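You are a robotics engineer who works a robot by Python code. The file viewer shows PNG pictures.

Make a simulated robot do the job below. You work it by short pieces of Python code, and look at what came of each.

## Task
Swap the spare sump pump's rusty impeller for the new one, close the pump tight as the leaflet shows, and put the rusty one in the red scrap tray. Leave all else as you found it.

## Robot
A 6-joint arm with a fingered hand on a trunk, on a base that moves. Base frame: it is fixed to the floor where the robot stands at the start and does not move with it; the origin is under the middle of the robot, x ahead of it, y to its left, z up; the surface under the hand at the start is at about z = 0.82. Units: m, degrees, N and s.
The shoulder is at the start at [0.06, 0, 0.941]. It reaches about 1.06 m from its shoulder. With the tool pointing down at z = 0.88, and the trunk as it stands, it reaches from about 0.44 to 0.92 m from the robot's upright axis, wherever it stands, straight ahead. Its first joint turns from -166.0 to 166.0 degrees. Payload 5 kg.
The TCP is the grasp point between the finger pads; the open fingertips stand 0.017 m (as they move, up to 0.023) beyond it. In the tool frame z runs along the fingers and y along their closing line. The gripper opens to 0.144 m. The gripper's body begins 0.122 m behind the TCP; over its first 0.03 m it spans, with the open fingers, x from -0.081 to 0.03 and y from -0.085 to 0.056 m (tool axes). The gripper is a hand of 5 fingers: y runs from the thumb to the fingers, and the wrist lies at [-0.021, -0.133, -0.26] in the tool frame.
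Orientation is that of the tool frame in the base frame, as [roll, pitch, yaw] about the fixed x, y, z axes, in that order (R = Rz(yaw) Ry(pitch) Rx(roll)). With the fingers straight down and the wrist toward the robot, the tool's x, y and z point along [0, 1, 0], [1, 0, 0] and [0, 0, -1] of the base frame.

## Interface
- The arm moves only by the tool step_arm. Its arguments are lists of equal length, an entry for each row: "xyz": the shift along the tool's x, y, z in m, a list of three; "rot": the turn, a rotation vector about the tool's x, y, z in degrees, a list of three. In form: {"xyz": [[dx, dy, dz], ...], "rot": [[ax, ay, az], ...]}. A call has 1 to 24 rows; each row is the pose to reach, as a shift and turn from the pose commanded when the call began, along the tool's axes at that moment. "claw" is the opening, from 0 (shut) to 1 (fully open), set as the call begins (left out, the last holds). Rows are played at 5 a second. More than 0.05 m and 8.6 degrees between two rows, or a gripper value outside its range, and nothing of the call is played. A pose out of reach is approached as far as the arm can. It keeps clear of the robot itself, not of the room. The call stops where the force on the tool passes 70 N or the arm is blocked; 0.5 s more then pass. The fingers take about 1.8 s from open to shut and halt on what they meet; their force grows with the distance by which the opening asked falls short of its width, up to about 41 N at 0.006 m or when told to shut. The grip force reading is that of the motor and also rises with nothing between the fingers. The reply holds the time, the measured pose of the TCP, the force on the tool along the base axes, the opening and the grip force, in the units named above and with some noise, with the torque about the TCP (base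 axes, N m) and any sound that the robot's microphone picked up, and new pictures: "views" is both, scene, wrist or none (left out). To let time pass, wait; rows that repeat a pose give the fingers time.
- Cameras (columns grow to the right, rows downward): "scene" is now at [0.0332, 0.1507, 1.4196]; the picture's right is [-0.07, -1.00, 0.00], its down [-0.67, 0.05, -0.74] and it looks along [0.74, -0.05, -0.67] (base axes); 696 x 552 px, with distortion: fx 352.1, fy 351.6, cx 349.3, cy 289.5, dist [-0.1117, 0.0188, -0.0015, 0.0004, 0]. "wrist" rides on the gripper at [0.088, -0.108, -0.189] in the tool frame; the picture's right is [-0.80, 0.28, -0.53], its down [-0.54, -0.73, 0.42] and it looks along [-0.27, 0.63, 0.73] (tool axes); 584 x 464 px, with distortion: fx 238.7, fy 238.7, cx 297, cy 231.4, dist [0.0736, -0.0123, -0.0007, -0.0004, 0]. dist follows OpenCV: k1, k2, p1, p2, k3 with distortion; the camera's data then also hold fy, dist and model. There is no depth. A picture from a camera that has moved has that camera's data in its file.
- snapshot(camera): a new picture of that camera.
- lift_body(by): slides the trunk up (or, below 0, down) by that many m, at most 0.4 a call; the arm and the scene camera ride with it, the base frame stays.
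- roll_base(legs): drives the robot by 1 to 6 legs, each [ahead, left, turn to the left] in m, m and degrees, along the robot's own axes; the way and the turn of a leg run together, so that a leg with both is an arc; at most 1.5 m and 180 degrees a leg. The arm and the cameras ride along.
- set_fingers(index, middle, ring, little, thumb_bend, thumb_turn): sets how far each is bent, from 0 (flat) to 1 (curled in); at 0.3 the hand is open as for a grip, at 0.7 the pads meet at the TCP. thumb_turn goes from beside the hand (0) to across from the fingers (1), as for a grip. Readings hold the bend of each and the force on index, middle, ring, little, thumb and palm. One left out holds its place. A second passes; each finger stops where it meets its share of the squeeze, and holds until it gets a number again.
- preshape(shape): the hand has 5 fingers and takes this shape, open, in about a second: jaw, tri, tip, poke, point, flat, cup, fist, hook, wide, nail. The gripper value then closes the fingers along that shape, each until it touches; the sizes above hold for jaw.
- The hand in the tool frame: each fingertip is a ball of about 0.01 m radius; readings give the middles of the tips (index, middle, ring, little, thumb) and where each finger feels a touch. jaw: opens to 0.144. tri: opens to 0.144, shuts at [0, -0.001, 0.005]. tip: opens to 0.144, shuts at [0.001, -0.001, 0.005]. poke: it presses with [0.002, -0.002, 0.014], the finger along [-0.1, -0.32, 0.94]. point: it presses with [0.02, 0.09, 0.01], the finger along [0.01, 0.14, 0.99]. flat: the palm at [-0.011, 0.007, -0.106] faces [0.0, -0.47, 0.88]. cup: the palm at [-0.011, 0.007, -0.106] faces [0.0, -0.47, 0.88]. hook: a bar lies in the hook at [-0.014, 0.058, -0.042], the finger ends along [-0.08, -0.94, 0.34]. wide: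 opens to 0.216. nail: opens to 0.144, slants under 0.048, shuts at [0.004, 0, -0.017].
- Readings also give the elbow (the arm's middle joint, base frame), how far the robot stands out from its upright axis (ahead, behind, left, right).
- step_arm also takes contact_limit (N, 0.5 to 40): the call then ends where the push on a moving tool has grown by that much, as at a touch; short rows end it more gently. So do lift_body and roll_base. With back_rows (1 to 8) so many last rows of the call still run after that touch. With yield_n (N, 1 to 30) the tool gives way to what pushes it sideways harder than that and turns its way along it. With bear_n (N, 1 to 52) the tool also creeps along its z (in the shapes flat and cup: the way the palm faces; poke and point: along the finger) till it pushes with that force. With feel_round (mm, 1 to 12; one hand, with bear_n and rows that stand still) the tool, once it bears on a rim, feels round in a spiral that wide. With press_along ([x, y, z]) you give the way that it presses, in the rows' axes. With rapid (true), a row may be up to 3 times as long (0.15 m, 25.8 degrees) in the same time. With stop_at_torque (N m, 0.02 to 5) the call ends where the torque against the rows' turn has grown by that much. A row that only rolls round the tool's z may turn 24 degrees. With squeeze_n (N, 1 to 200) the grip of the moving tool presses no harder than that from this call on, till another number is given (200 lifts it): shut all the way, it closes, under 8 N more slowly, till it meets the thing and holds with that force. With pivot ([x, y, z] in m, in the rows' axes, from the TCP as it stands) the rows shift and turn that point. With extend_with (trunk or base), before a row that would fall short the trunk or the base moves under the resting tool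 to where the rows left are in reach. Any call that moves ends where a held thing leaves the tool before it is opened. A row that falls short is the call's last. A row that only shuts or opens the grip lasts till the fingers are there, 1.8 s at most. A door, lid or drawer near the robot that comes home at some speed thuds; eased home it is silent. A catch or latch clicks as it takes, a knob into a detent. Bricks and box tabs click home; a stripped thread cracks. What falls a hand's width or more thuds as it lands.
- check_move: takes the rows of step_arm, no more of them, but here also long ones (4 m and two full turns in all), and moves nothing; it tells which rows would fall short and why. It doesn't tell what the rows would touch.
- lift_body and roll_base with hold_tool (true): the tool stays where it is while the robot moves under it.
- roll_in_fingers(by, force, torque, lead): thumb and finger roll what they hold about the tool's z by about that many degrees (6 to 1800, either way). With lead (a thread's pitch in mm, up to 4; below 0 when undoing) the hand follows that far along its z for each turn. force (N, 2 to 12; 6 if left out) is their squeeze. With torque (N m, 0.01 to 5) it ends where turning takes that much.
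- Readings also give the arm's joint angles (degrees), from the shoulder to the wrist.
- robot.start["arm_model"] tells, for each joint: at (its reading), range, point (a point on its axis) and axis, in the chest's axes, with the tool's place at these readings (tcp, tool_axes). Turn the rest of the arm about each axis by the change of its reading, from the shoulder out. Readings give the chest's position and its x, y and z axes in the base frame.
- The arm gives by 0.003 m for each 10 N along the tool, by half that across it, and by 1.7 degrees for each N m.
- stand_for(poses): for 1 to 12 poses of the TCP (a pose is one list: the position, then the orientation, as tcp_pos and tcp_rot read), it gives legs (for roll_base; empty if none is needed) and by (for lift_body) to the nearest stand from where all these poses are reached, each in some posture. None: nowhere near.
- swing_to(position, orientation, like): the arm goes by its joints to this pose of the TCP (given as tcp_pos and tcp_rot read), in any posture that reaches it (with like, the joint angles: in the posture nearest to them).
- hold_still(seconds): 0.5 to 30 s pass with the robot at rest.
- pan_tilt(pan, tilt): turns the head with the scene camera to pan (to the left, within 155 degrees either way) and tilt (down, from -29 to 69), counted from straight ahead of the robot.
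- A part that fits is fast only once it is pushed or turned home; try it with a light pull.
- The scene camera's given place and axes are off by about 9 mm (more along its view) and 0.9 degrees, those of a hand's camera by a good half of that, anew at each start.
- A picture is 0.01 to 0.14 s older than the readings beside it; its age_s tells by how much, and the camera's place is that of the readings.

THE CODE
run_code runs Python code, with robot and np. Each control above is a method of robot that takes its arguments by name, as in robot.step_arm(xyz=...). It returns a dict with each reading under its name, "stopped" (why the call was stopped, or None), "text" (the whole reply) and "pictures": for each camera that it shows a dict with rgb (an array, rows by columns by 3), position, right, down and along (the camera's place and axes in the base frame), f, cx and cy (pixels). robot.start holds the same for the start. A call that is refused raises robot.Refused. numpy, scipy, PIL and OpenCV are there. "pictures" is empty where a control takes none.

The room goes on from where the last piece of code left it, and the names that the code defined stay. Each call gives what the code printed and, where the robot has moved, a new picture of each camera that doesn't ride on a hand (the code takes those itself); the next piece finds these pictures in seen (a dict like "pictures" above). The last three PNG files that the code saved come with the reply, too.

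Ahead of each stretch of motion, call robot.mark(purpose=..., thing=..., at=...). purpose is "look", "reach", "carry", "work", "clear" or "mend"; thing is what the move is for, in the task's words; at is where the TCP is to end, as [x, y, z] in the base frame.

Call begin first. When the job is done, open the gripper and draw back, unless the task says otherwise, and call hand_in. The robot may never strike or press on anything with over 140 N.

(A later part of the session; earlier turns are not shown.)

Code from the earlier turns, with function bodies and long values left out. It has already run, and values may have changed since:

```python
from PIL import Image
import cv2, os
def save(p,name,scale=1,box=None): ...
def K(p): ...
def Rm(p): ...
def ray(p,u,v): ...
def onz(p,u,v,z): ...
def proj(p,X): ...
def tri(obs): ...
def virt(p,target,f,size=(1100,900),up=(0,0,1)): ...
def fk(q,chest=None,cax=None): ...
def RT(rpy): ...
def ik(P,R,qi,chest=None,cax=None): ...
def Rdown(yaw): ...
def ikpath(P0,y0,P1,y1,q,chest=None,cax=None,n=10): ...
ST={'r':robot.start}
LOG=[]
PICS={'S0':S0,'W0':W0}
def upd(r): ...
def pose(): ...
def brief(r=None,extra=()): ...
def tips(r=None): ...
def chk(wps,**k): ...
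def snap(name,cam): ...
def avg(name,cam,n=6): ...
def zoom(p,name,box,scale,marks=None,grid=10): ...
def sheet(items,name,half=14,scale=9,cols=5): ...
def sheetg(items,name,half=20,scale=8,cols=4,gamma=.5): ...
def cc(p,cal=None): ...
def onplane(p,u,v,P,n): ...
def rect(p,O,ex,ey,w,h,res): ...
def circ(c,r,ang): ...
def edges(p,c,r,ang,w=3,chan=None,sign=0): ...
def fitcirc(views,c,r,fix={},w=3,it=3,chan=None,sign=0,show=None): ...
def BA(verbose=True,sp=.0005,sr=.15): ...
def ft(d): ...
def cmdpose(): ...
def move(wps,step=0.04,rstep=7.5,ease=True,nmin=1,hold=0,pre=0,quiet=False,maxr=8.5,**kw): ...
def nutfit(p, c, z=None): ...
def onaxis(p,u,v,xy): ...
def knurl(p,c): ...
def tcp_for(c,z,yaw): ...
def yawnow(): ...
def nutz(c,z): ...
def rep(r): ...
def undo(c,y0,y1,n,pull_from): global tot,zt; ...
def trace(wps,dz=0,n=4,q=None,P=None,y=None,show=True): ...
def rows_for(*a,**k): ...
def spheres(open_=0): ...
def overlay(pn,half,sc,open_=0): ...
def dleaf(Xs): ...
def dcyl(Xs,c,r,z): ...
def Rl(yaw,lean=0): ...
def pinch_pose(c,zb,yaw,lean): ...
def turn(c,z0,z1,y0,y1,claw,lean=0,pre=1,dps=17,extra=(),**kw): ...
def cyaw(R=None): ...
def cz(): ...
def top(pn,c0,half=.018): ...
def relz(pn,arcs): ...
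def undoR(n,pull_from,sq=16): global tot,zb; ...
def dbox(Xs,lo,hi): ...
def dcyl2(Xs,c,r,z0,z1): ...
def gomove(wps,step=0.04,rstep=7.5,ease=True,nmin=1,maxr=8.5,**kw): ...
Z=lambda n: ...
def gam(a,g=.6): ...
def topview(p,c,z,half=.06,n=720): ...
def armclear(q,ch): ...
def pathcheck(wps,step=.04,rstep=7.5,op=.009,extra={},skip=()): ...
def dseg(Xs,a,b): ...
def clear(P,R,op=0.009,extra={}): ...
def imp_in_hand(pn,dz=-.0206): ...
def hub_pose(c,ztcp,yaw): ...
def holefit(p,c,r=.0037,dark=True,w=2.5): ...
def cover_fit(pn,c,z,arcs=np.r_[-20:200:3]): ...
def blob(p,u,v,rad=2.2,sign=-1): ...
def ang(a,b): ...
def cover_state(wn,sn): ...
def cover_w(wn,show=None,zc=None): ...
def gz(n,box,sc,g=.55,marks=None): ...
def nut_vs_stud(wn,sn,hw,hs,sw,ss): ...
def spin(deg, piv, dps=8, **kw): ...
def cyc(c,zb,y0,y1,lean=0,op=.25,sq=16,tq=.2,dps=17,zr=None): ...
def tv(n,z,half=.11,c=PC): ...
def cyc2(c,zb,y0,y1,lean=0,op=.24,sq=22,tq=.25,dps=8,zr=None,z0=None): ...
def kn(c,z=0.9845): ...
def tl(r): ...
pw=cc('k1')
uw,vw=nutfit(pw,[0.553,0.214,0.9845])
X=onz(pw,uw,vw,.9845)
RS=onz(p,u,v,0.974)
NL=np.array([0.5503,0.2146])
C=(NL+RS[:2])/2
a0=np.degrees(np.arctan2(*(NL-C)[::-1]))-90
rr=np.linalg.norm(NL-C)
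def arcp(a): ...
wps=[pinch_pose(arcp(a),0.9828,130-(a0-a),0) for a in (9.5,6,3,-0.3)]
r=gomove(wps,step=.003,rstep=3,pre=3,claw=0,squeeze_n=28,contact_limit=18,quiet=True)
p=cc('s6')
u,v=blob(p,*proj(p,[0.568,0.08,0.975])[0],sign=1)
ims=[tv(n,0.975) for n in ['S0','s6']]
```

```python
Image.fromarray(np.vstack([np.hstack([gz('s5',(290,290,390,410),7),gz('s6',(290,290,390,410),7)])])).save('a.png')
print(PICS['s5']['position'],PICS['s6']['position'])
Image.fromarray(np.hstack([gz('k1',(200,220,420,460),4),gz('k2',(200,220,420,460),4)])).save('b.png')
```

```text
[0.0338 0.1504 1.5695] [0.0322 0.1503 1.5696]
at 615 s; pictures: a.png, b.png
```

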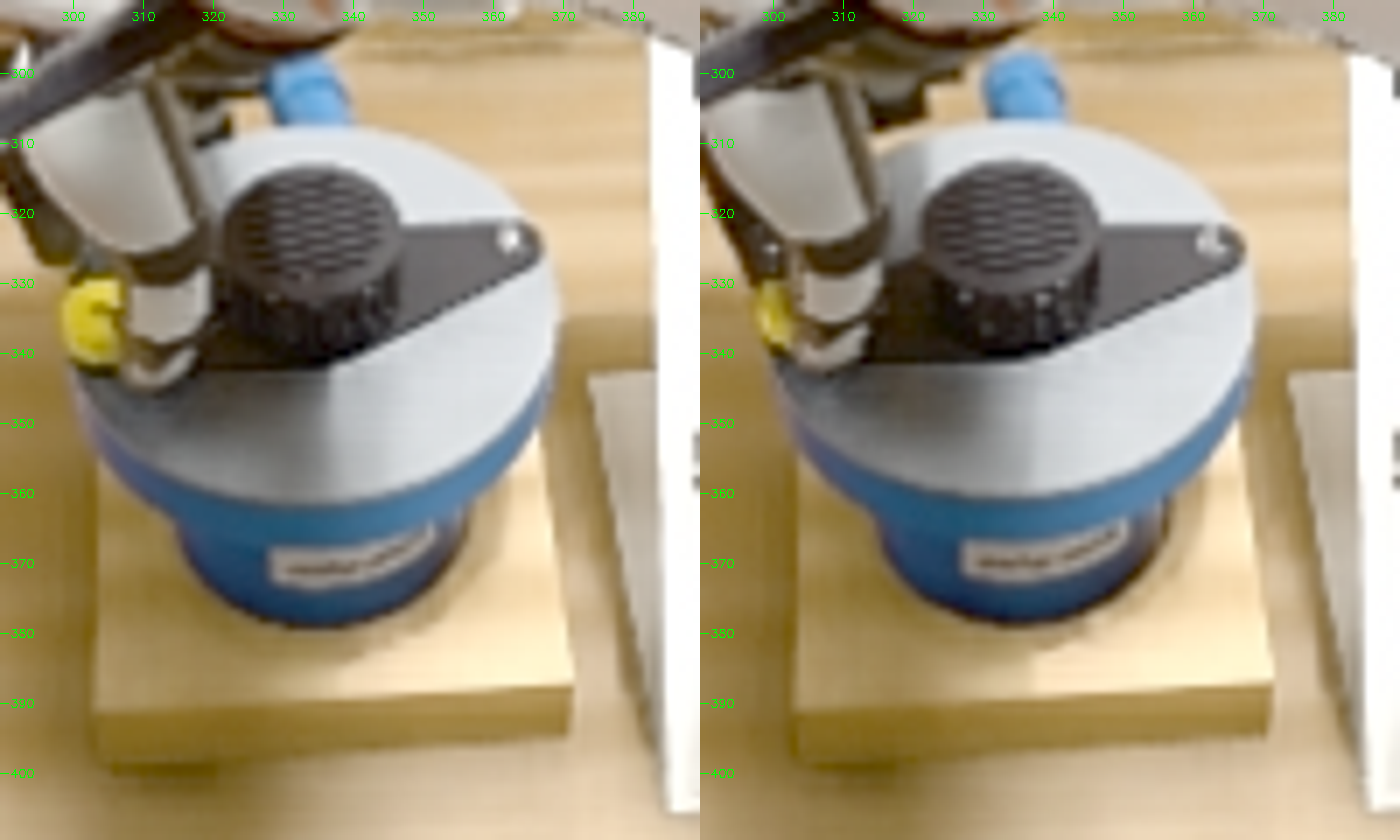

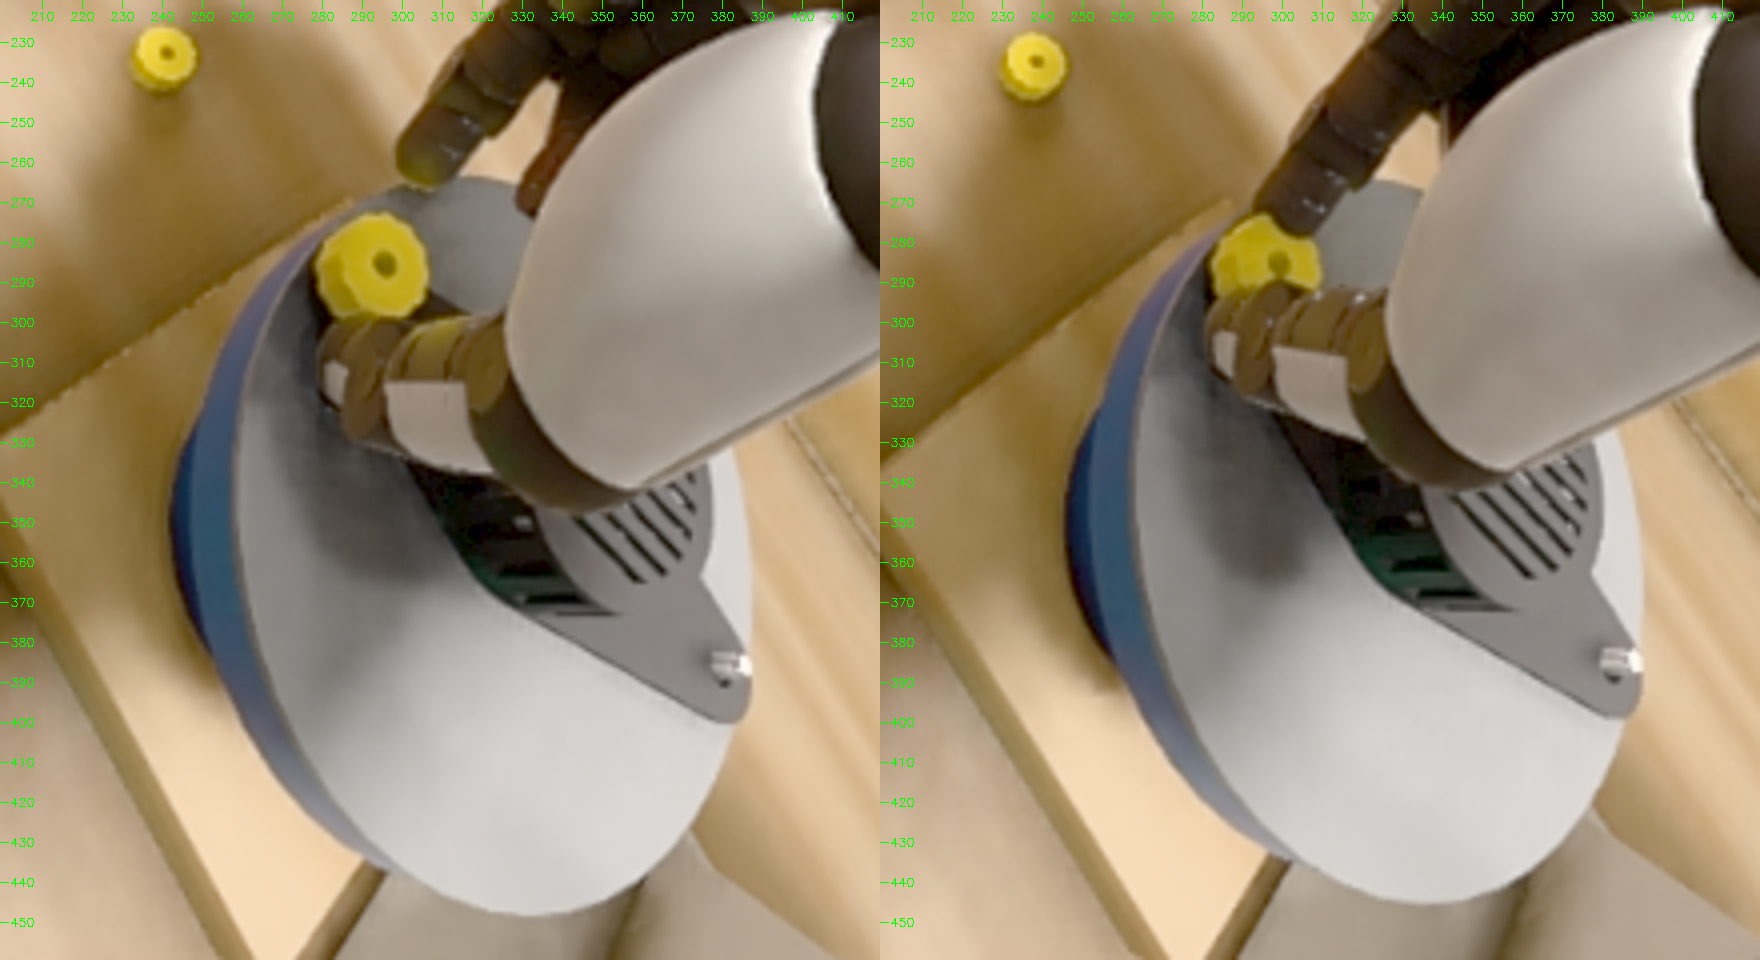

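```python
wps=[pinch_pose([0.5765,0.2165],0.9828,108,0)]
r=gomove(wps,step=.0025,rstep=3,claw=0,squeeze_n=28,contact_limit=10,hold=1,quiet=True);rep(r);tl(r);print(r['torque'])
def pinchc(r=None):
    T=tips(r);return (T[0]+T[4])/2
print(pinchc())
avg('s6','scene',6)
p=cc('s6');u,v=blob(p,*proj(p,[0.569,0.08,0.975])[0],sign=1);print('right stud',onz(p,u,v,0.974))
```

```text
616.5 None [0.5723, 0.2149, 0.9871] 107.8 F [-15.6, -4.5, 2.3] Tz 0.11 w 0.0163 16.4 32.6 
   ['touch: [[0.0035, 0.0037, 0.0036], -, -, -, [0.0024, -0.0196, 0.0042]]'] [0.0035, 0.0099, 0.0028] [0.0016, -0.0265, 0.0053]
[-0.04, 0.12, 0.11]
[0.5636 0.2148 0.9832]
right stud [0.572  0.0802 0.974 ]
at 616 s; pictures: scene
```

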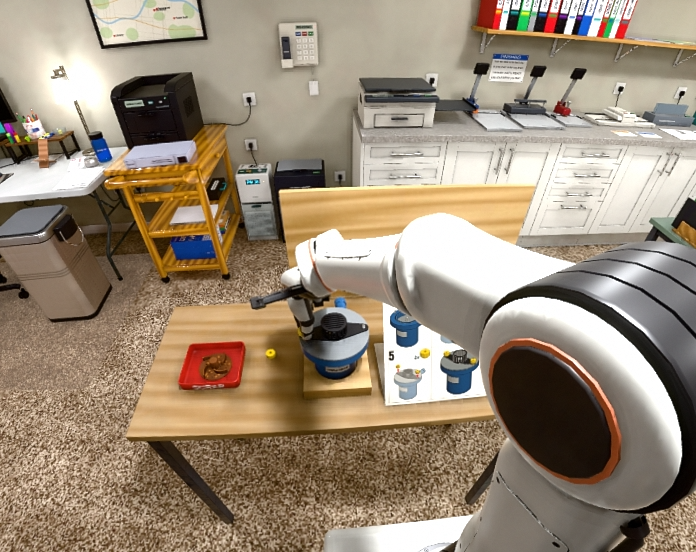

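```python
NL=np.array([0.5633,0.2146])
robot.mark(purpose='work',thing='left thumb nut of the pump',at=[*NL,0.987])
r=gomove([pinch_pose(NL,0.9828,104,0),pinch_pose(NL,0.9828,90,0)],step=.004,rstep=3,claw=0,squeeze_n=200,stop_at_torque=.25,hold=2,quiet=True);rep(r);tl(r);print(r['torque'],pinchc())
avg('k3','wrist',4)
Image.fromarray(gz('k3',(260,240,340,320),8)).save('a.png')
```

```text
619.0 None [0.5648, 0.2122, 0.9858] 90.1 F [3.4, -4.6, -0.2] Tz 0.14 w 0.0139 38.0 37.5 
   ['touch: [[0.0019, 0.009, 0.0054], -, -, -, [-0.0004, -0.0135, 0.0036]]'] [0.0011, 0.0138, 0.005] [-0.0013, -0.02, 0.0034]
[0.06, -0.13, 0.14] [0.5617 0.2121 0.9816]
at 619 s; pictures: scene, a.png
```

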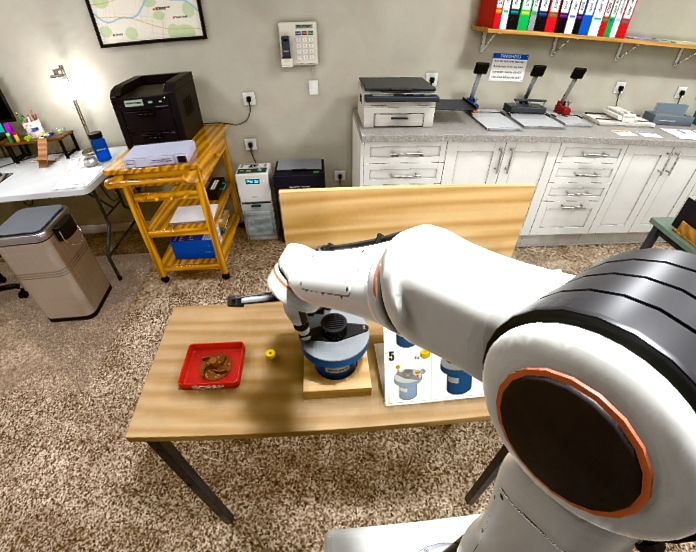

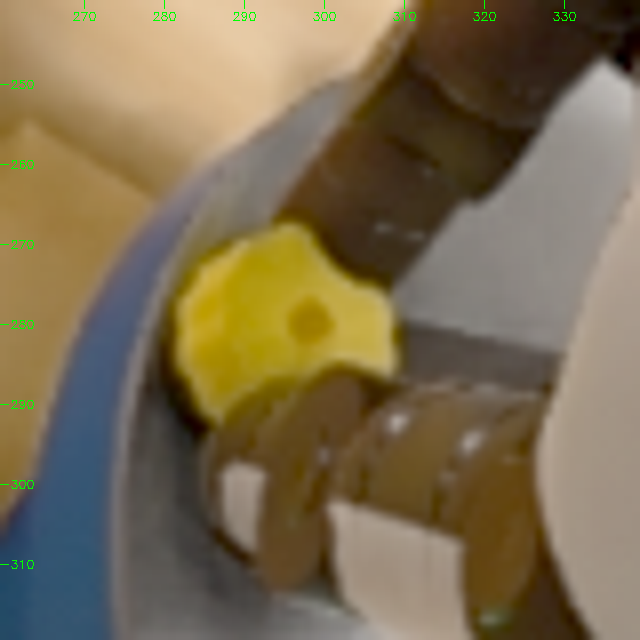

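```python
def kn2(name,c,z=.9845):
    p=cc(name);u,v=blob(p,*proj(p,[*c,z])[0],rad=2.6);X=onz(p,u,v,z);return X
X=kn2('k3',[0.563,0.2155]);print(X,knurl(cc('k3'),X)[12])
NL=np.array([0.5635,0.2152])
for y1,nm in ((80,'k4'),(68,'k5')):
    r=gomove([pinch_pose(NL,0.9826,y1,0)],step=.002,rstep=3,claw=0,squeeze_n=200,stop_at_torque=.2,hold=1,quiet=True);rep(r);tl(r);print(r['torque'],pinchc())
    avg(nm,'wrist',4);X=kn2(nm,NL);print(X,knurl(cc(nm),X)[12])
    if r['stopped']: break
def tp(name,X,half=.018):
    p=cc(name);a=rect(p,X+[half,half,0],np.array([0,-1,0]),np.array([-1,0,0]),2*half,2*half,2*half/400)[:400,:400].copy();a=gam(a,.6)
    for k in range(0,360,30): cv2.circle(a,(int(200-150*np.sin(np.radians(k))),int(200-150*np.cos(np.radians(k)))),2,(255,0,255),-1)
    cv2.putText(a,name+' %.0f'%p['state']['tcp_rot'][2],(5,20),0,.6,(0,255,0),1);return a
Image.fromarray(np.hstack([tp(n,kn2(n,c)) for n,c in (('k3',[.563,.2155]),('k4',NL),(nm,NL))])).save('a.png')
```

```text
[0.5636 0.2149 0.9845] (np.float64(0.8), np.float64(1.2))
620.5 None [0.5643, 0.2127, 0.9856] 80.7 F [3.7, -6.3, 0.3] Tz 0.28 w 0.0138 39.2 39.1 
   ['touch: [[0.0019, 0.008, 0.004], -, -, -, [-0.0021, -0.0135, 0.0022]]'] [0.0011, 0.0138, 0.005] [-0.0041, -0.0189, 0.0025]
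[-0.02, -0.2, 0.28] [0.5616 0.2116 0.9818]
[0.5625 0.2154 0.9845] (np.float64(0.2), np.float64(21.5))
622.4 stopped in row 6: the held thing left the tool; the commanded pose is now the measured one [0.5661, 0.2044, 0.9908] 67.9 F [3.1, -11.9, 6.7] Tz 0.04 w 0.0033 0.1 14.0 
   ['touch: [-, -, -, -, [-0.0015, -0.0028, 0.0038]]'] [0.0011, 0.0149, 0.0059] [-0.0094, 0.001, -0.0002]
[-0.04, 0.05, 0.04] [0.5719 0.1976 0.988 ]
[0.5643 0.2173 0.9845] (np.float64(0.5), np.float64(26.1))
at 622 s; pictures: scene, a.png
```

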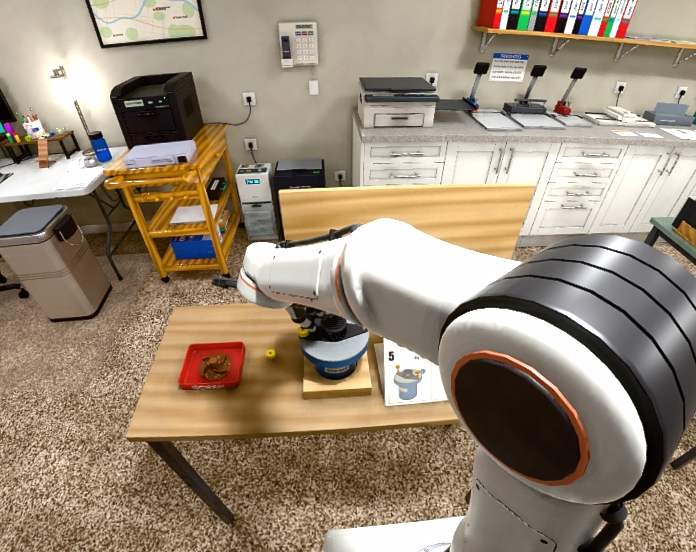

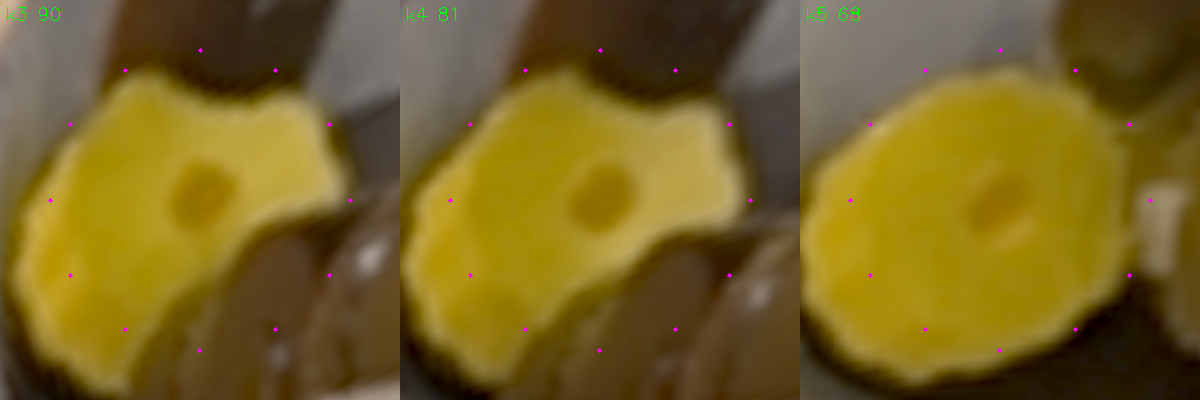

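```python
P,R=cmdpose();print(P,cyaw())
robot.mark(purpose='clear',thing='left thumb nut of the pump',at=[0.566,0.206,1.025])
r=gomove([(np.array([0.5665,0.2055,1.005]),Rl(68,0)),(np.array([0.569,0.215,1.028]),Rl(64,0))],step=.012,rstep=4,quiet=True);rep(r)
avg('k6','wrist',4);avg('s7','scene',6)
Image.fromarray(np.hstack([gz('k6',(200,180,400,380),4),gz('s7',(250,280,410,440),5)])).save('a.png')
for r in LOG:
    if abs(r['tcp_pos'][0]-0.6245)<.02 and abs(r['tcp_pos'][1]-0.318)<.02: print(r['t'],r['tcp_pos'],r['tcp_rot'],r['joint angles'],r['fingertips'][0],r['fingertips'][4],r['force'])
```

```text
[0.566  0.2079 0.9872] 67.85169503985702
624.7 None [0.5685, 0.2154, 1.0276] 64.2 F [0.6, -0.7, -0.5] Tz -0.01 w 0.0 0.0 0.0 
321.6 [0.6189, 0.3136, 0.8454] [179.9, -12.4, -10.1] [-42.1, 53.6, 0.0, 66.6, -62.9, 103.9, 123.1] [0.0009, 0.0158, 0.0057] [-0.0006, -0.0233, 0.0037] [0.4, 0.6, -0.1]
323.0 [0.6194, 0.3156, 0.8362] [179.8, -12.1, -10.0] [-42.1, 54.5, 0.0, 66.2, -62.5, 103.3, 123.7] [0.0009, 0.0158, 0.0057] [0.0006, -0.023, 0.0038] [0.0, 0.3, 1.0]
325.3 [0.6191, 0.3152, 0.89] [179.8, -12.1, -10.0] [-42.1, 50.4, 0.0, 65.5, -65.1, 108.9, 118.5] [0.0016, 0.0288, 0.0049] [0.0, -0.03, 0.0042] [-0.5, 1.0, -0.3]
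at 625 s; pictures: scene, a.png
```

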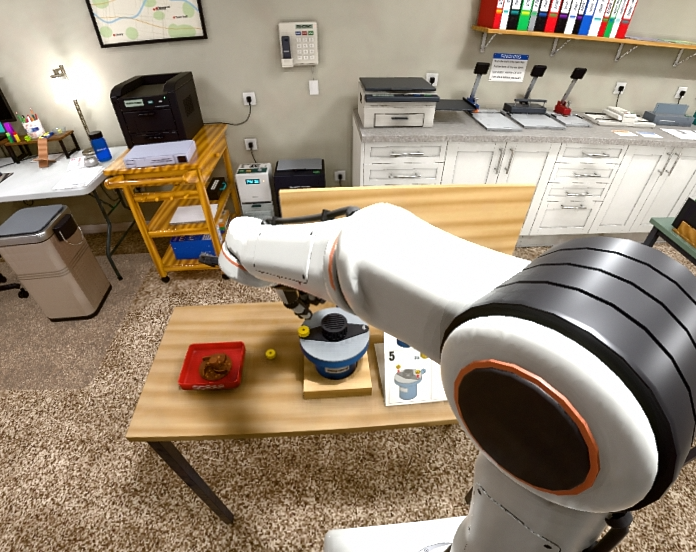

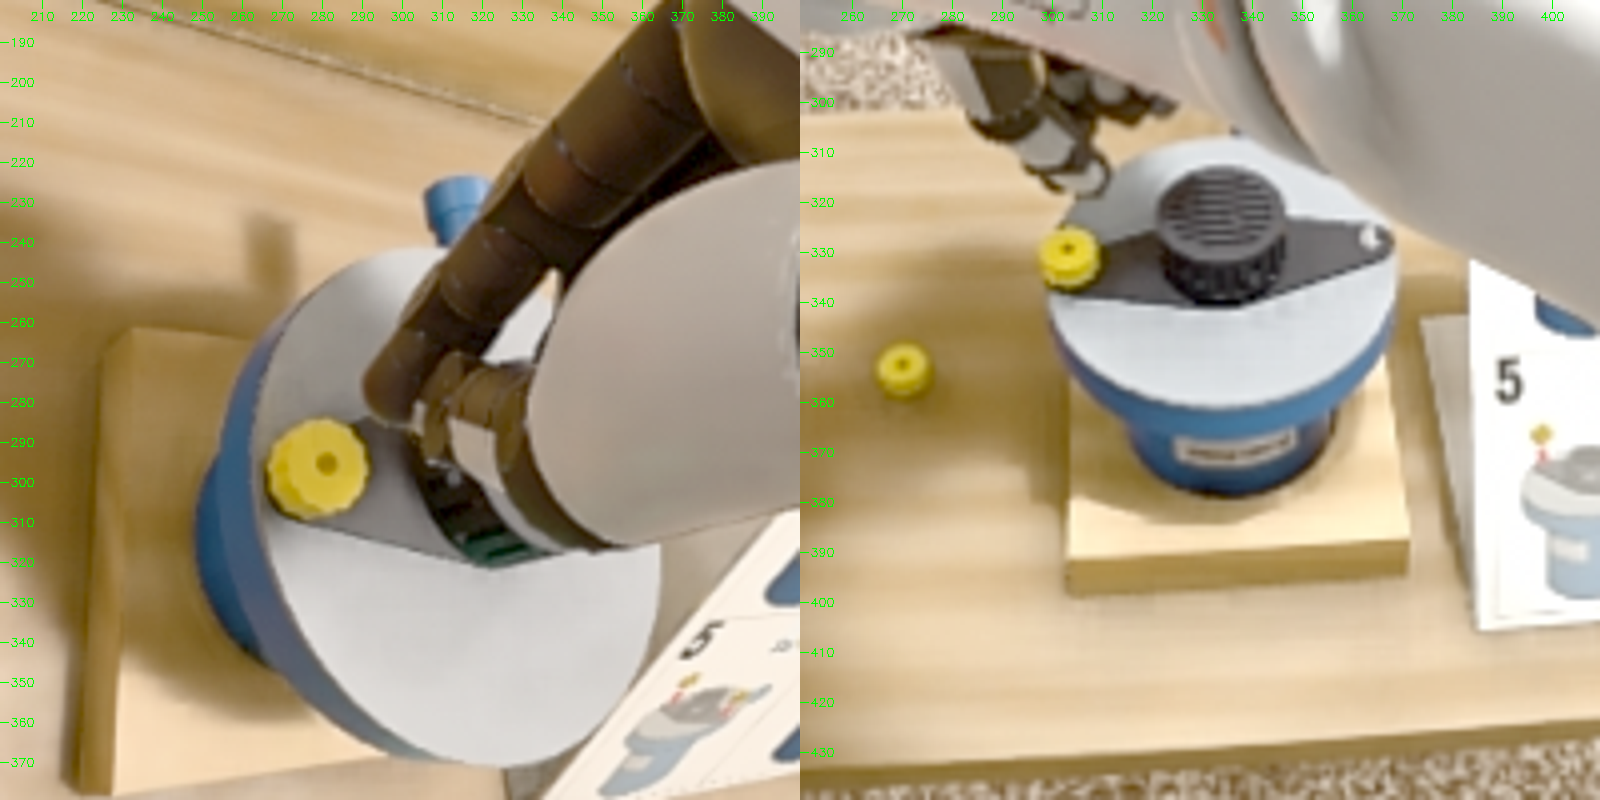

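```python
p=cc('s7')
u,v=blob(p,*proj(p,[0.562,0.217,0.9845])[0],rad=1.6);L=onz(p,u,v,.9845);print('left',L)
u,v=blob(p,*proj(p,[0.572,0.081,0.974])[0],sign=1);print('right stud',onz(p,u,v,0.974))
u,v=blob(p,*proj(p,[0.6245,0.318,0.834])[0],rad=1.4);print('n2',onz(p,u,v,0.834))
pw=cc('k6');uw,vw=nutfit(pw,[0.562,0.217,0.9845]);print('left w',onz(pw,uw,vw,.9845))
Image.fromarray(PICS['k6']['rgb']).save('a.png')
uw,vw=blob(pw,*proj(pw,[0.6245,0.318,0.834])[0],rad=2);print('n2 w',onz(pw,uw,vw,.834))
P2,R2=pinch_pose([0.6245,0.318],0.855,-10,12);print(P2)
wps=[(np.array([0.595,0.275,1.015]),Rl(40,4)),(np.array([0.616,0.315,0.94]),Rl(5,10)),(P2,R2)]
pathcheck(wps,step=.03)
```

```text
left [0.5628 0.2165 0.9845]
right stud [0.5703 0.0808 0.974 ]
n2 [0.6224 0.3182 0.834 ]
left w [0.5648 0.2167 0.9845]
n2 w [0.6245 0.3188 0.834 ]
[0.6229 0.317  0.8593]
[0.574 0.226 1.028] [-35.   8.   0. 109. -59.  63.  71.] head 0.047 leaf 0.106 arm (0.174, 0.279)
[0.582 0.246 1.025] [-37.  12.   0. 104. -61.  69.  77.] head 0.045 leaf 0.124 arm (0.191, 0.273)
[0.59  0.264 1.02 ] [-39.  17.   0.  99. -63.  75.  82.] head 0.045 leaf 0.14 arm (0.206, 0.267)
[0.596 0.277 1.014] [-40.  21.   0.  94. -64.  81.  87.] head 0.047 leaf 0.155 arm (0.219, 0.263)
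[0.601 0.288 1.005] [-41.  25.   0.  90. -65.  86.  91.] head 0.048 leaf 0.17 arm (0.231, 0.26)
[0.606 0.299 0.991] [-42.  29.   0.  85. -66.  91.  96.] head 0.046 leaf 0.185 arm (0.242, 0.259)
[0.61  0.307 0.974] [-43.  34.   0.  81. -66.  95. 101.] head 0.043 leaf 0.197 arm (0.253, 0.258)
[0.614 0.313 0.955] [-43.  38.   0.  77. -66.  99. 106.] head 0.038 leaf 0.207 arm (0.261, 0.257)
[0.617 0.315 0.934] [-43.  42.   0.  73. -66. 102. 110.] head 0.031 leaf 0.214 arm (0.267, 0.255)
[0.62  0.316 0.908] [-43.  47.   0.  70. -65. 104. 114.] head 0.03 leaf 0.218 arm (0.272, 0.253)
[0.622 0.317 0.876] [-42.  51.   0.  66. -64. 106. 118.] head 0.031 leaf 0.223 arm (0.277, 0.251)
[0.623 0.317 0.859] [-42.  54.   0.  64. -64. 106. 121.] tray 0.026 leaf 0.226 arm (0.279, 0.249)
at 625 s; pictures: scene, a.png
```

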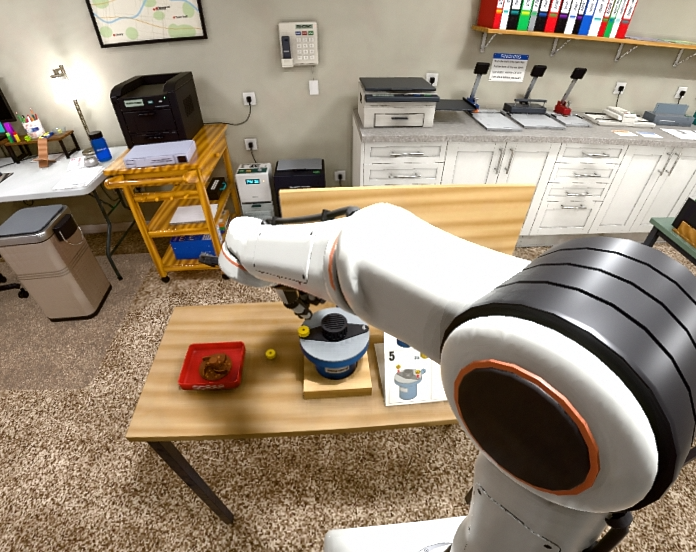

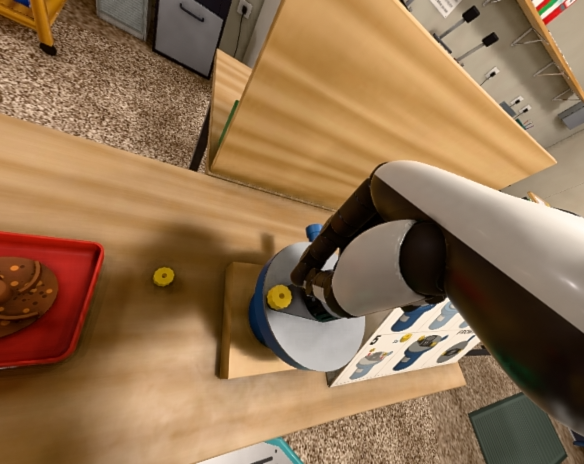

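```python
N2=np.array([0.623,0.3185])
P2,R2=pinch_pose(N2,0.853,-10,12)
robot.mark(purpose='reach',thing='second thumb nut',at=[0.621,0.317,0.838])
wps=[(np.array([0.595,0.275,1.015]),Rl(40,4)),(np.array([0.616,0.315,0.94]),Rl(5,10)),(P2,R2)]
r=gomove(wps,step=.03,claw=.26,quiet=True);rep(r);print(r['fingertips'][0],r['fingertips'][4],pinchc())
avg('n0','wrist',4);pw=cc('n0');uw,vw=nutfit(pw,[*N2,0.834]);print('n2 w',onz(pw,uw,vw,.834),knurl(pw,onz(pw,uw,vw,.834))[12])
Image.fromarray(gz('n0',(230,220,350,340),6,marks=[uw,vw])).save('a.png')
```

```text
627.6 None [0.6222, 0.3165, 0.8585] -10.1 F [0.1, -0.3, 0.5] Tz 0.0 w 0.0378 0.0 0.1 
[0.0005, 0.0278, 0.0045] [-0.0002, -0.0301, 0.0035] [0.6234 0.3175 0.8546]
n2 w [0.6233 0.3192 0.834 ] (np.float64(0.7), np.float64(13.4))
at 628 s; pictures: scene, a.png
```

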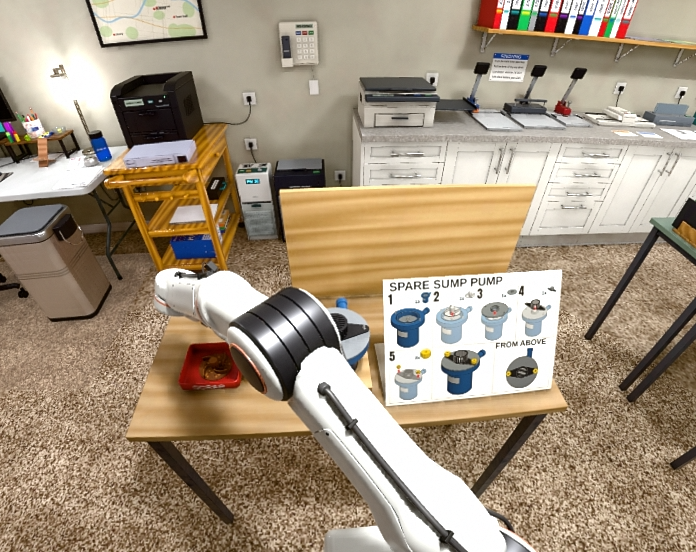

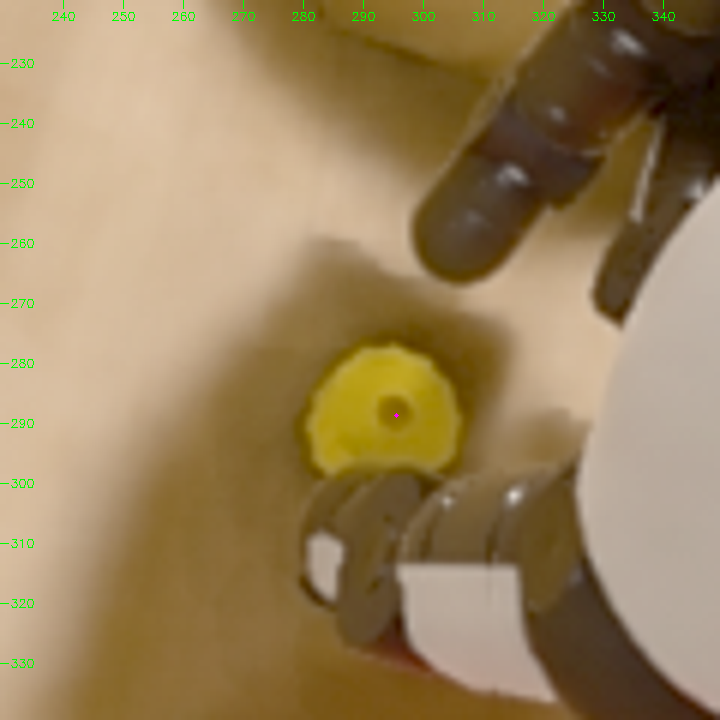

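```python
avg('s8','scene',10)
Image.fromarray(zoom(PICS['s8'],None,(378,265,568,410),7,grid=0)).save('b.png')
N2=np.array([0.623,0.3193])
r=gomove([pinch_pose(N2,0.8305,-10,12)],step=.005,contact_limit=2,quiet=True);rep(r);print(pinchc())
avg('n1','wrist',3);pw=cc('n1');uw,vw=nutfit(pw,[*N2,0.834]);print('n2 w',onz(pw,uw,vw,.834))
Image.fromarray(gz('n1',(230,220,350,340),6,marks=[uw,vw])).save('a.png')
```

```text
629.5 stopped in row 6: the force on the tool changed by as much as was asked; the commanded pose now lies on the row's line, as far along as the tool got [0.624, 0.3191, 0.8378] -10.1 F [-0.1, 1.1, 0.7] Tz 0.01 w 0.0381 0.0 0.7 
[0.6252 0.3201 0.8339]
n2 w [0.623  0.3194 0.834 ]
at 629 s; pictures: scene, b.png, a.png
```

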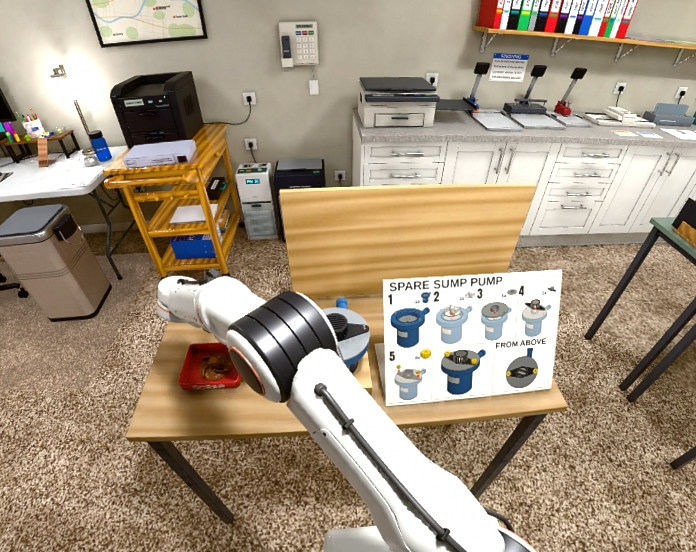

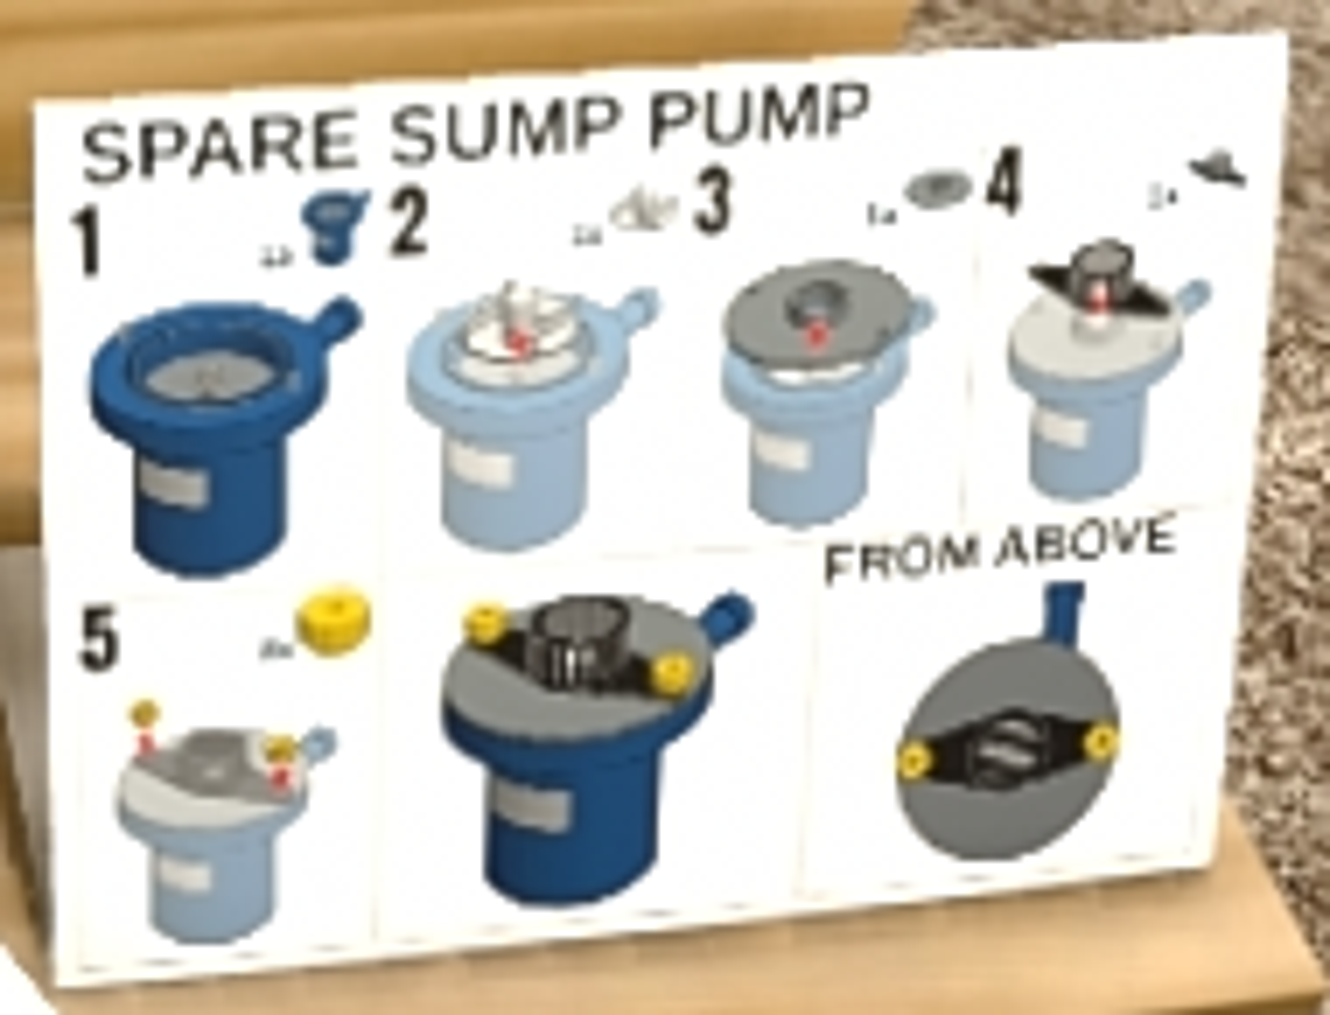

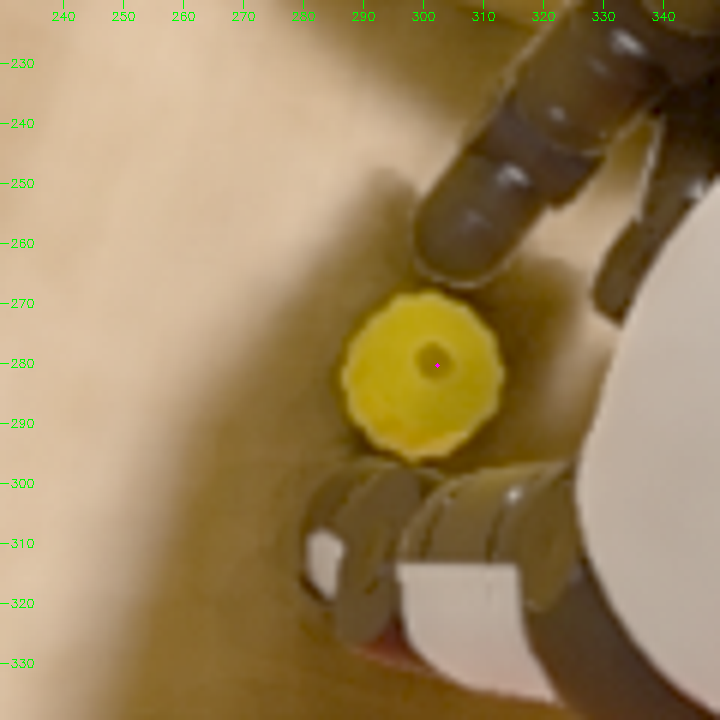

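```python
r=upd(robot.step_arm(xyz=[[-0.0015,0,-0.0003]]*6,rot=[[0,0,0]]*6,views='none',bear_n=1.5,claw=0,squeeze_n=20));rep(r);tl(r);print(pinchc())
avg('n2','wrist',4);pw=cc('n2');uw,vw=nutfit(pw,[*N2,0.834]);X=onz(pw,uw,vw,.834);print('n2 w',X,uw,vw)
P,R=pose();print('nut top in tool',(X-P)@R)
Image.fromarray(gz('n2',(250,230,350,330),7,marks=[uw,vw])).save('a.png')
for r in LOG:
    if 300<r['t']<322: print(r['t'],r['tcp_pos'],r['tcp_rot'],r['joint angles'],(r['stopped'] or '')[:60])
```

```text
631.2 None [0.6217, 0.3177, 0.838] -10.1 F [-0.3, 0.0, 0.0] Tz 0.04 w 0.0213 17.5 17.5 
   ['touch: [[0.0013, 0.0139, 0.0047], -, -, -, [-0.0001, -0.0118, 0.0042]]'] [0.0012, 0.0196, 0.0047] [0.0001, -0.0188, 0.0043]
[0.6232 0.317  0.8337]
n2 w [0.6221 0.3181 0.834 ] 302.3795665634675 278.61027863777093
nut top in tool [-0.0005 -0.0004  0.004 ]
302.8 [0.5669, 0.0822, 0.9898] [179.9, -12.5, -114.2] [-8.3, 41.3, 0.0, 66.7, -43.5, 140.7, 162.3] 
305.8 [0.5644, 0.0787, 0.9915] [179.9, -11.9, -50.0] [-21.6, 30.1, 0.0, 84.4, -62.6, 122.1, 126.5] 
308.6 [0.5671, 0.082, 0.9909] [-179.9, -12.5, -114.2] [-8.4, 41.3, 0.0, 66.7, -43.5, 140.6, 162.4] 
311.1 [0.5658, 0.0784, 0.9915] [179.9, -11.8, -50.1] [-21.5, 30.2, 0.0, 84.2, -62.6, 122.3, 126.4] 
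314.0 [0.5674, 0.0813, 0.9902] [-179.9, -12.5, -114.3] [-8.3, 41.3, 0.0, 66.8, -43.3, 140.2, 162.7] 
316.7 [0.5665, 0.08, 0.9934] [-179.9, -11.8, -50.0] [-21.6, 29.9, 0.0, 84.4, -62.5, 122.1, 126.3] 
319.1 [0.6025, 0.2422, 1.0272] [-179.4, -12.1, -50.0] [-32.8, 49.1, 0.0, 48.0, -88.2, 161.9, 101.4] 
321.6 [0.6189, 0.3136, 0.8454] [179.9, -12.4, -10.1] [-42.1, 53.6, 0.0, 66.6, -62.9, 103.9, 123.1]
at 631 s; pictures: scene, a.png
```

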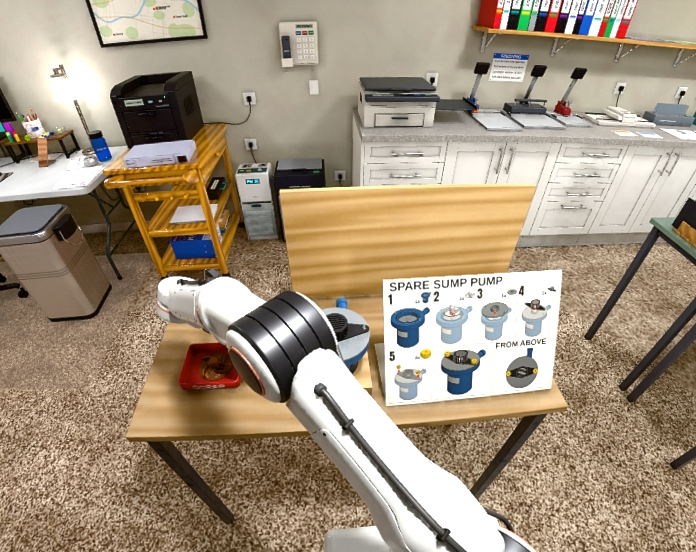

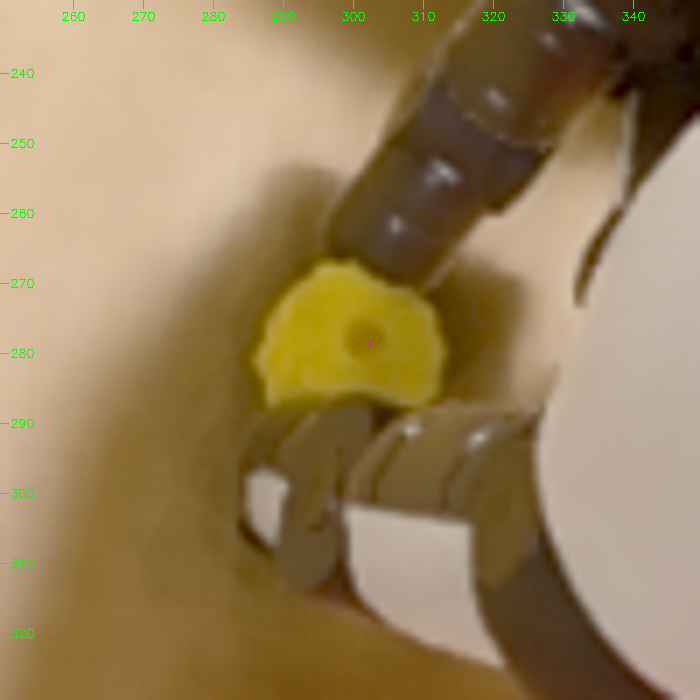

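```python
NR=np.array([0.571,0.081]);PCn=np.array([0.567,0.1488])
cap={'cap':lambda X:dcyl2(X,PCn,.029,.97,.999)}
q=np.array(ST['r']['joint angles']);ch=np.array(ST['r']['chest position'])
q=np.array([-21.6,30.1,0,84.4,-62.6,122.1,126.5])
for y in (-10,-20,-25,-30,-35,-40,-46,-50,-60,-80,-100,-110,-114,-118,-122):
    P,R=pinch_pose(NR,0.988,y,12);q,e=ik(P,R,q,ch)
    c=clear(P,R,0.009,cap);c2=clear(P,R,0.02,cap);print(y,q.round(0),'closed',c['leaf'],c['cap'],'open',c2['leaf'],c2['cap'],armclear(q,ch))
print(robot.start['arm_model'])
```

```text
-10 [-26.  16.   0. 105. -65.  93. 116.] closed -0.011 -0.007 open -0.011 -0.012 (0.082, 0.282)
-20 [-25.  20.   0.  99. -64. 101. 119.] closed -0.01 -0.005 open -0.01 -0.011 (0.082, 0.264)
-25 [-25.  22.   0.  97. -64. 104. 120.] closed -0.008 -0.003 open -0.009 -0.008 (0.082, 0.253)
-30 [-24.  24.   0.  94. -64. 108. 121.] closed -0.005 -0.001 open -0.007 -0.005 (0.082, 0.241)
-35 [-24.  26.   0.  91. -63. 112. 123.] closed -0.001 0.001 open -0.004 -0.001 (0.081, 0.229)
-40 [-23.  27.   0.  89. -63. 115. 124.] closed 0.002 0.003 open -0.0 0.002 (0.081, 0.216)
-46 [-22.  29.   0.  86. -63. 120. 125.] closed 0.006 0.007 open 0.004 0.006 (0.08, 0.201)
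-50 [-22.  31.   0.  84. -63. 122. 126.] closed 0.008 0.009 open 0.007 0.009 (0.079, 0.191)
-60 [-20.  34.   0.  79. -62. 129. 129.] closed 0.015 0.015 open 0.013 0.017 (0.076, 0.168)
-80 [-16.  39.   0.  71. -60. 139. 137.] closed 0.026 0.023 open 0.027 0.023 (0.069, 0.13)
-100 [-11.  41.   0.  66. -53. 143. 149.] closed 0.019 0.021 open 0.019 0.021 (0.059, 0.105)
-110 [ -9.  42.   0.  66. -47. 142. 158.] closed 0.011 0.021 open 0.011 0.021 (0.053, 0.099)
-114 [ -8.  42.   0.  66. -44. 141. 162.] closed 0.008 0.021 open 0.007 0.021 (0.051, 0.098)
-118 [ -7.  42.   0.  66. -41. 140. 166.] closed 0.005 0.018 open 0.004 0.02 (0.049, 0.097)
-122 [ -6.  41.   0.  66. -38. 138. 170.] closed 0.002 0.015 open 0.001 0.016 (0.046, 0.097)
{'at': [-50.72, -8.01, 0.0, 85.46, -56.52, 93.94, 22.25], 'range': [[-164.0, 164.0], [-84.0, 118.0], [0.0, 0.0], [2.0, 147.0], [-164.0, 164.0], [-164.0, 164.0], [-172.0, 172.0]], 'point': [[0.0598, -0.0008, -0.1714], [0.0597, -0.001, 0.0003], [0.0504, -0.0126, 0.1053], [0.053, -0.0095, 0.356], [0.1287, 0.083, 0.4228], [0.3011, 0.2937, 0.4837], [0.3432, 0.2938, 0.4278]], 'axis': [[0.0003, 0.0011, -1.0], [-0.7741, 0.6331, 0.0005], [0.0, 0.0, 0.0], [-0.7741, 0.6331, 0.0005], [0.6179, 0.7553, 0.2182], [0.0389, 0.8024, -0.5955], [0.6017, 0.0014, -0.7987]], 'slides': [False, False, False, False, False, False, False], 'tcp': [0.4344, 0.3155, 0.2235], 'tool_axes': [[-0.0003, 1.0, 0.0016], [1.0, 0.0003, -0.0002], [-0.0002, 0.0016, -1.0]]}
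at 631 s; pictures: none, as the robot has not moved
```

```python
NT=np.array([-0.0005,-0.0004,0.004])   # nut top centre in the tool frame
def nut_pose(c,ztop,yaw): R=Rl(yaw,12);return np.array([c[0],c[1],ztop])-R@NT,R
PH,RH=nut_pose(NR,1.0005,-49);print(PH)
wps=[(np.array([0.622,0.318,0.88]),Rl(-10,12)),(np.array([0.620,0.308,0.99]),Rl(-10,12)),(np.array([0.612,0.255,1.04]),Rl(-12,12)),(np.array([0.598,0.17,1.043]),Rl(-28,12)),(np.array([0.580,0.105,1.036]),Rl(-48,12)),(np.array([0.571,0.082,1.022]),Rl(-49,12)),(PH,RH)]
pathcheck(wps,step=.03,extra=cap)
xyz,rot=rows_for(wps,.03,7.5);print(len(xyz),robot.check_move(xyz=xyz,rot=rot)['text'])
```

```text
[0.5705 0.081  1.0045]
[0.621 0.319 0.852] [-42.  54.   0.  65. -63. 105. 122.] tray 0.021 leaf 0.228 arm (0.281, 0.251)
[0.622 0.318 0.881] [-42.  52.   0.  65. -65. 108. 119.] head 0.031 leaf 0.223 arm (0.28, 0.251)
[0.622 0.317 0.912] [-42.  50.   0.  64. -67. 112. 116.] head 0.029 leaf 0.218 arm (0.278, 0.25)
[0.621 0.315 0.942] [-42.  47.   0.  63. -68. 115. 112.] head 0.029 leaf 0.212 arm (0.277, 0.25)
[0.621 0.311 0.971] [-42.  45.   0.  63. -71. 119. 109.] head 0.039 leaf 0.205 arm (0.275, 0.25)
[0.62  0.306 0.996] [-41.  44.   0.  62. -72. 122. 106.] head 0.048 leaf 0.198 arm (0.272, 0.249)
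[0.617 0.287 1.022] [-40.  40.   0.  64. -74. 123. 104.] head 0.055 leaf 0.179 arm (0.26, 0.247)
[0.613 0.261 1.039] [-39.  36.   0.  68. -74. 123. 104.] head 0.059 leaf 0.153 arm (0.24, 0.246)
[0.609 0.235 1.041] [-37.  35.   0.  71. -73. 123. 106.] cap 0.045 leaf 0.128 arm (0.22, 0.243)
[0.604 0.204 1.042] [-34.  33.   0.  73. -73. 125. 108.] cap 0.031 leaf 0.1 arm (0.196, 0.236)
[0.599 0.175 1.043] [-32.  32.   0.  75. -72. 126. 110.] cap 0.03 leaf 0.076 arm (0.172, 0.228)
[0.593 0.15  1.042] [-29.  31.   0.  75. -72. 128. 112.] cap 0.029 leaf 0.059 arm (0.153, 0.22)
[0.587 0.127 1.04 ] [-26.  31.   0.  76. -71. 131. 115.] cap 0.028 leaf 0.045 arm (0.134, 0.211)
[0.579 0.103 1.036] [-23.  31.   0.  77. -70. 132. 118.] cap 0.025 leaf 0.032 arm (0.115, 0.201)
[0.571 0.082 1.02 ] [-22.  29.   0.  82. -66. 127. 122.] leaf 0.015 leaf 0.015 arm (0.091, 0.201)
[0.57  0.081 1.005] [-22.  30.   0.  83. -64. 124. 124.] leaf 0.01 leaf 0.01 arm (0.083, 0.196)
16 every row is in reach
fingertips at the last pose, as now bent (base frame): [[0.557, 0.066, 1.0], [0.556, 0.105, 1.077], [0.544, 0.127, 1.083], [0.532, 0.14, 1.087], [0.585, 0.093, 1.001]]
at 631 s; pictures: scene
```

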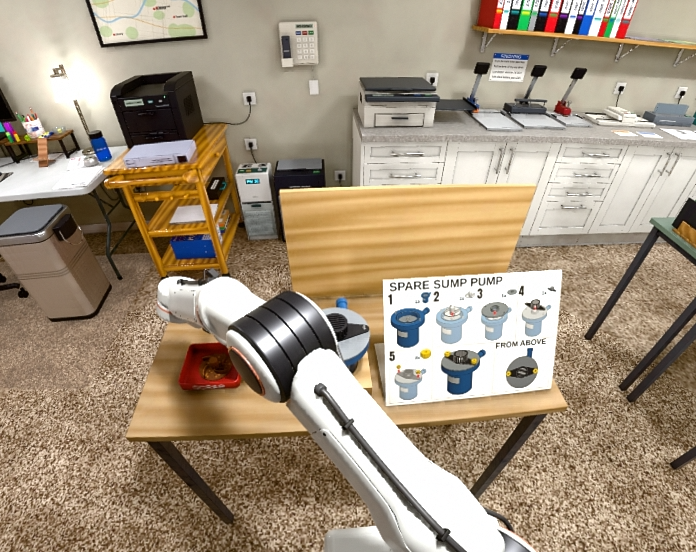

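```python
robot.mark(purpose='carry',thing='second thumb nut',at=[0.5705,0.081,0.993])
wps2=wps[:-2]+[nut_pose(NR,1.020,-49)]
r=gomove(wps2,step=.027,quiet=True);rep(r);tl(r)
avg('n3','wrist',6);avg('s9','scene',6)
pw=cc('n3');P,R=pose();Xn=P+R@NT
Image.fromarray(np.hstack([gz('n3',(250,240,340,330),8,marks=np.vstack([proj(pw,Xn),proj(pw,[*NR,.9755]),proj(pw,[*NR,.9705])])),cv2.resize(gz('s9',(280,270,400,390),6),(720,720))])).save('a.png')
```

```text
635.1 None [0.5736, 0.0801, 1.0245] -48.9 F [-0.5, -0.3, 0.0] Tz 0.01 w 0.0214 17.6 17.6 
   ['touch: [[0.0012, 0.0138, 0.0045], -, -, -, [0.001, -0.0104, 0.0039]]'] [0.0012, 0.0196, 0.0047] [0.0001, -0.0188, 0.0043]
at 635 s; pictures: scene, a.png
```

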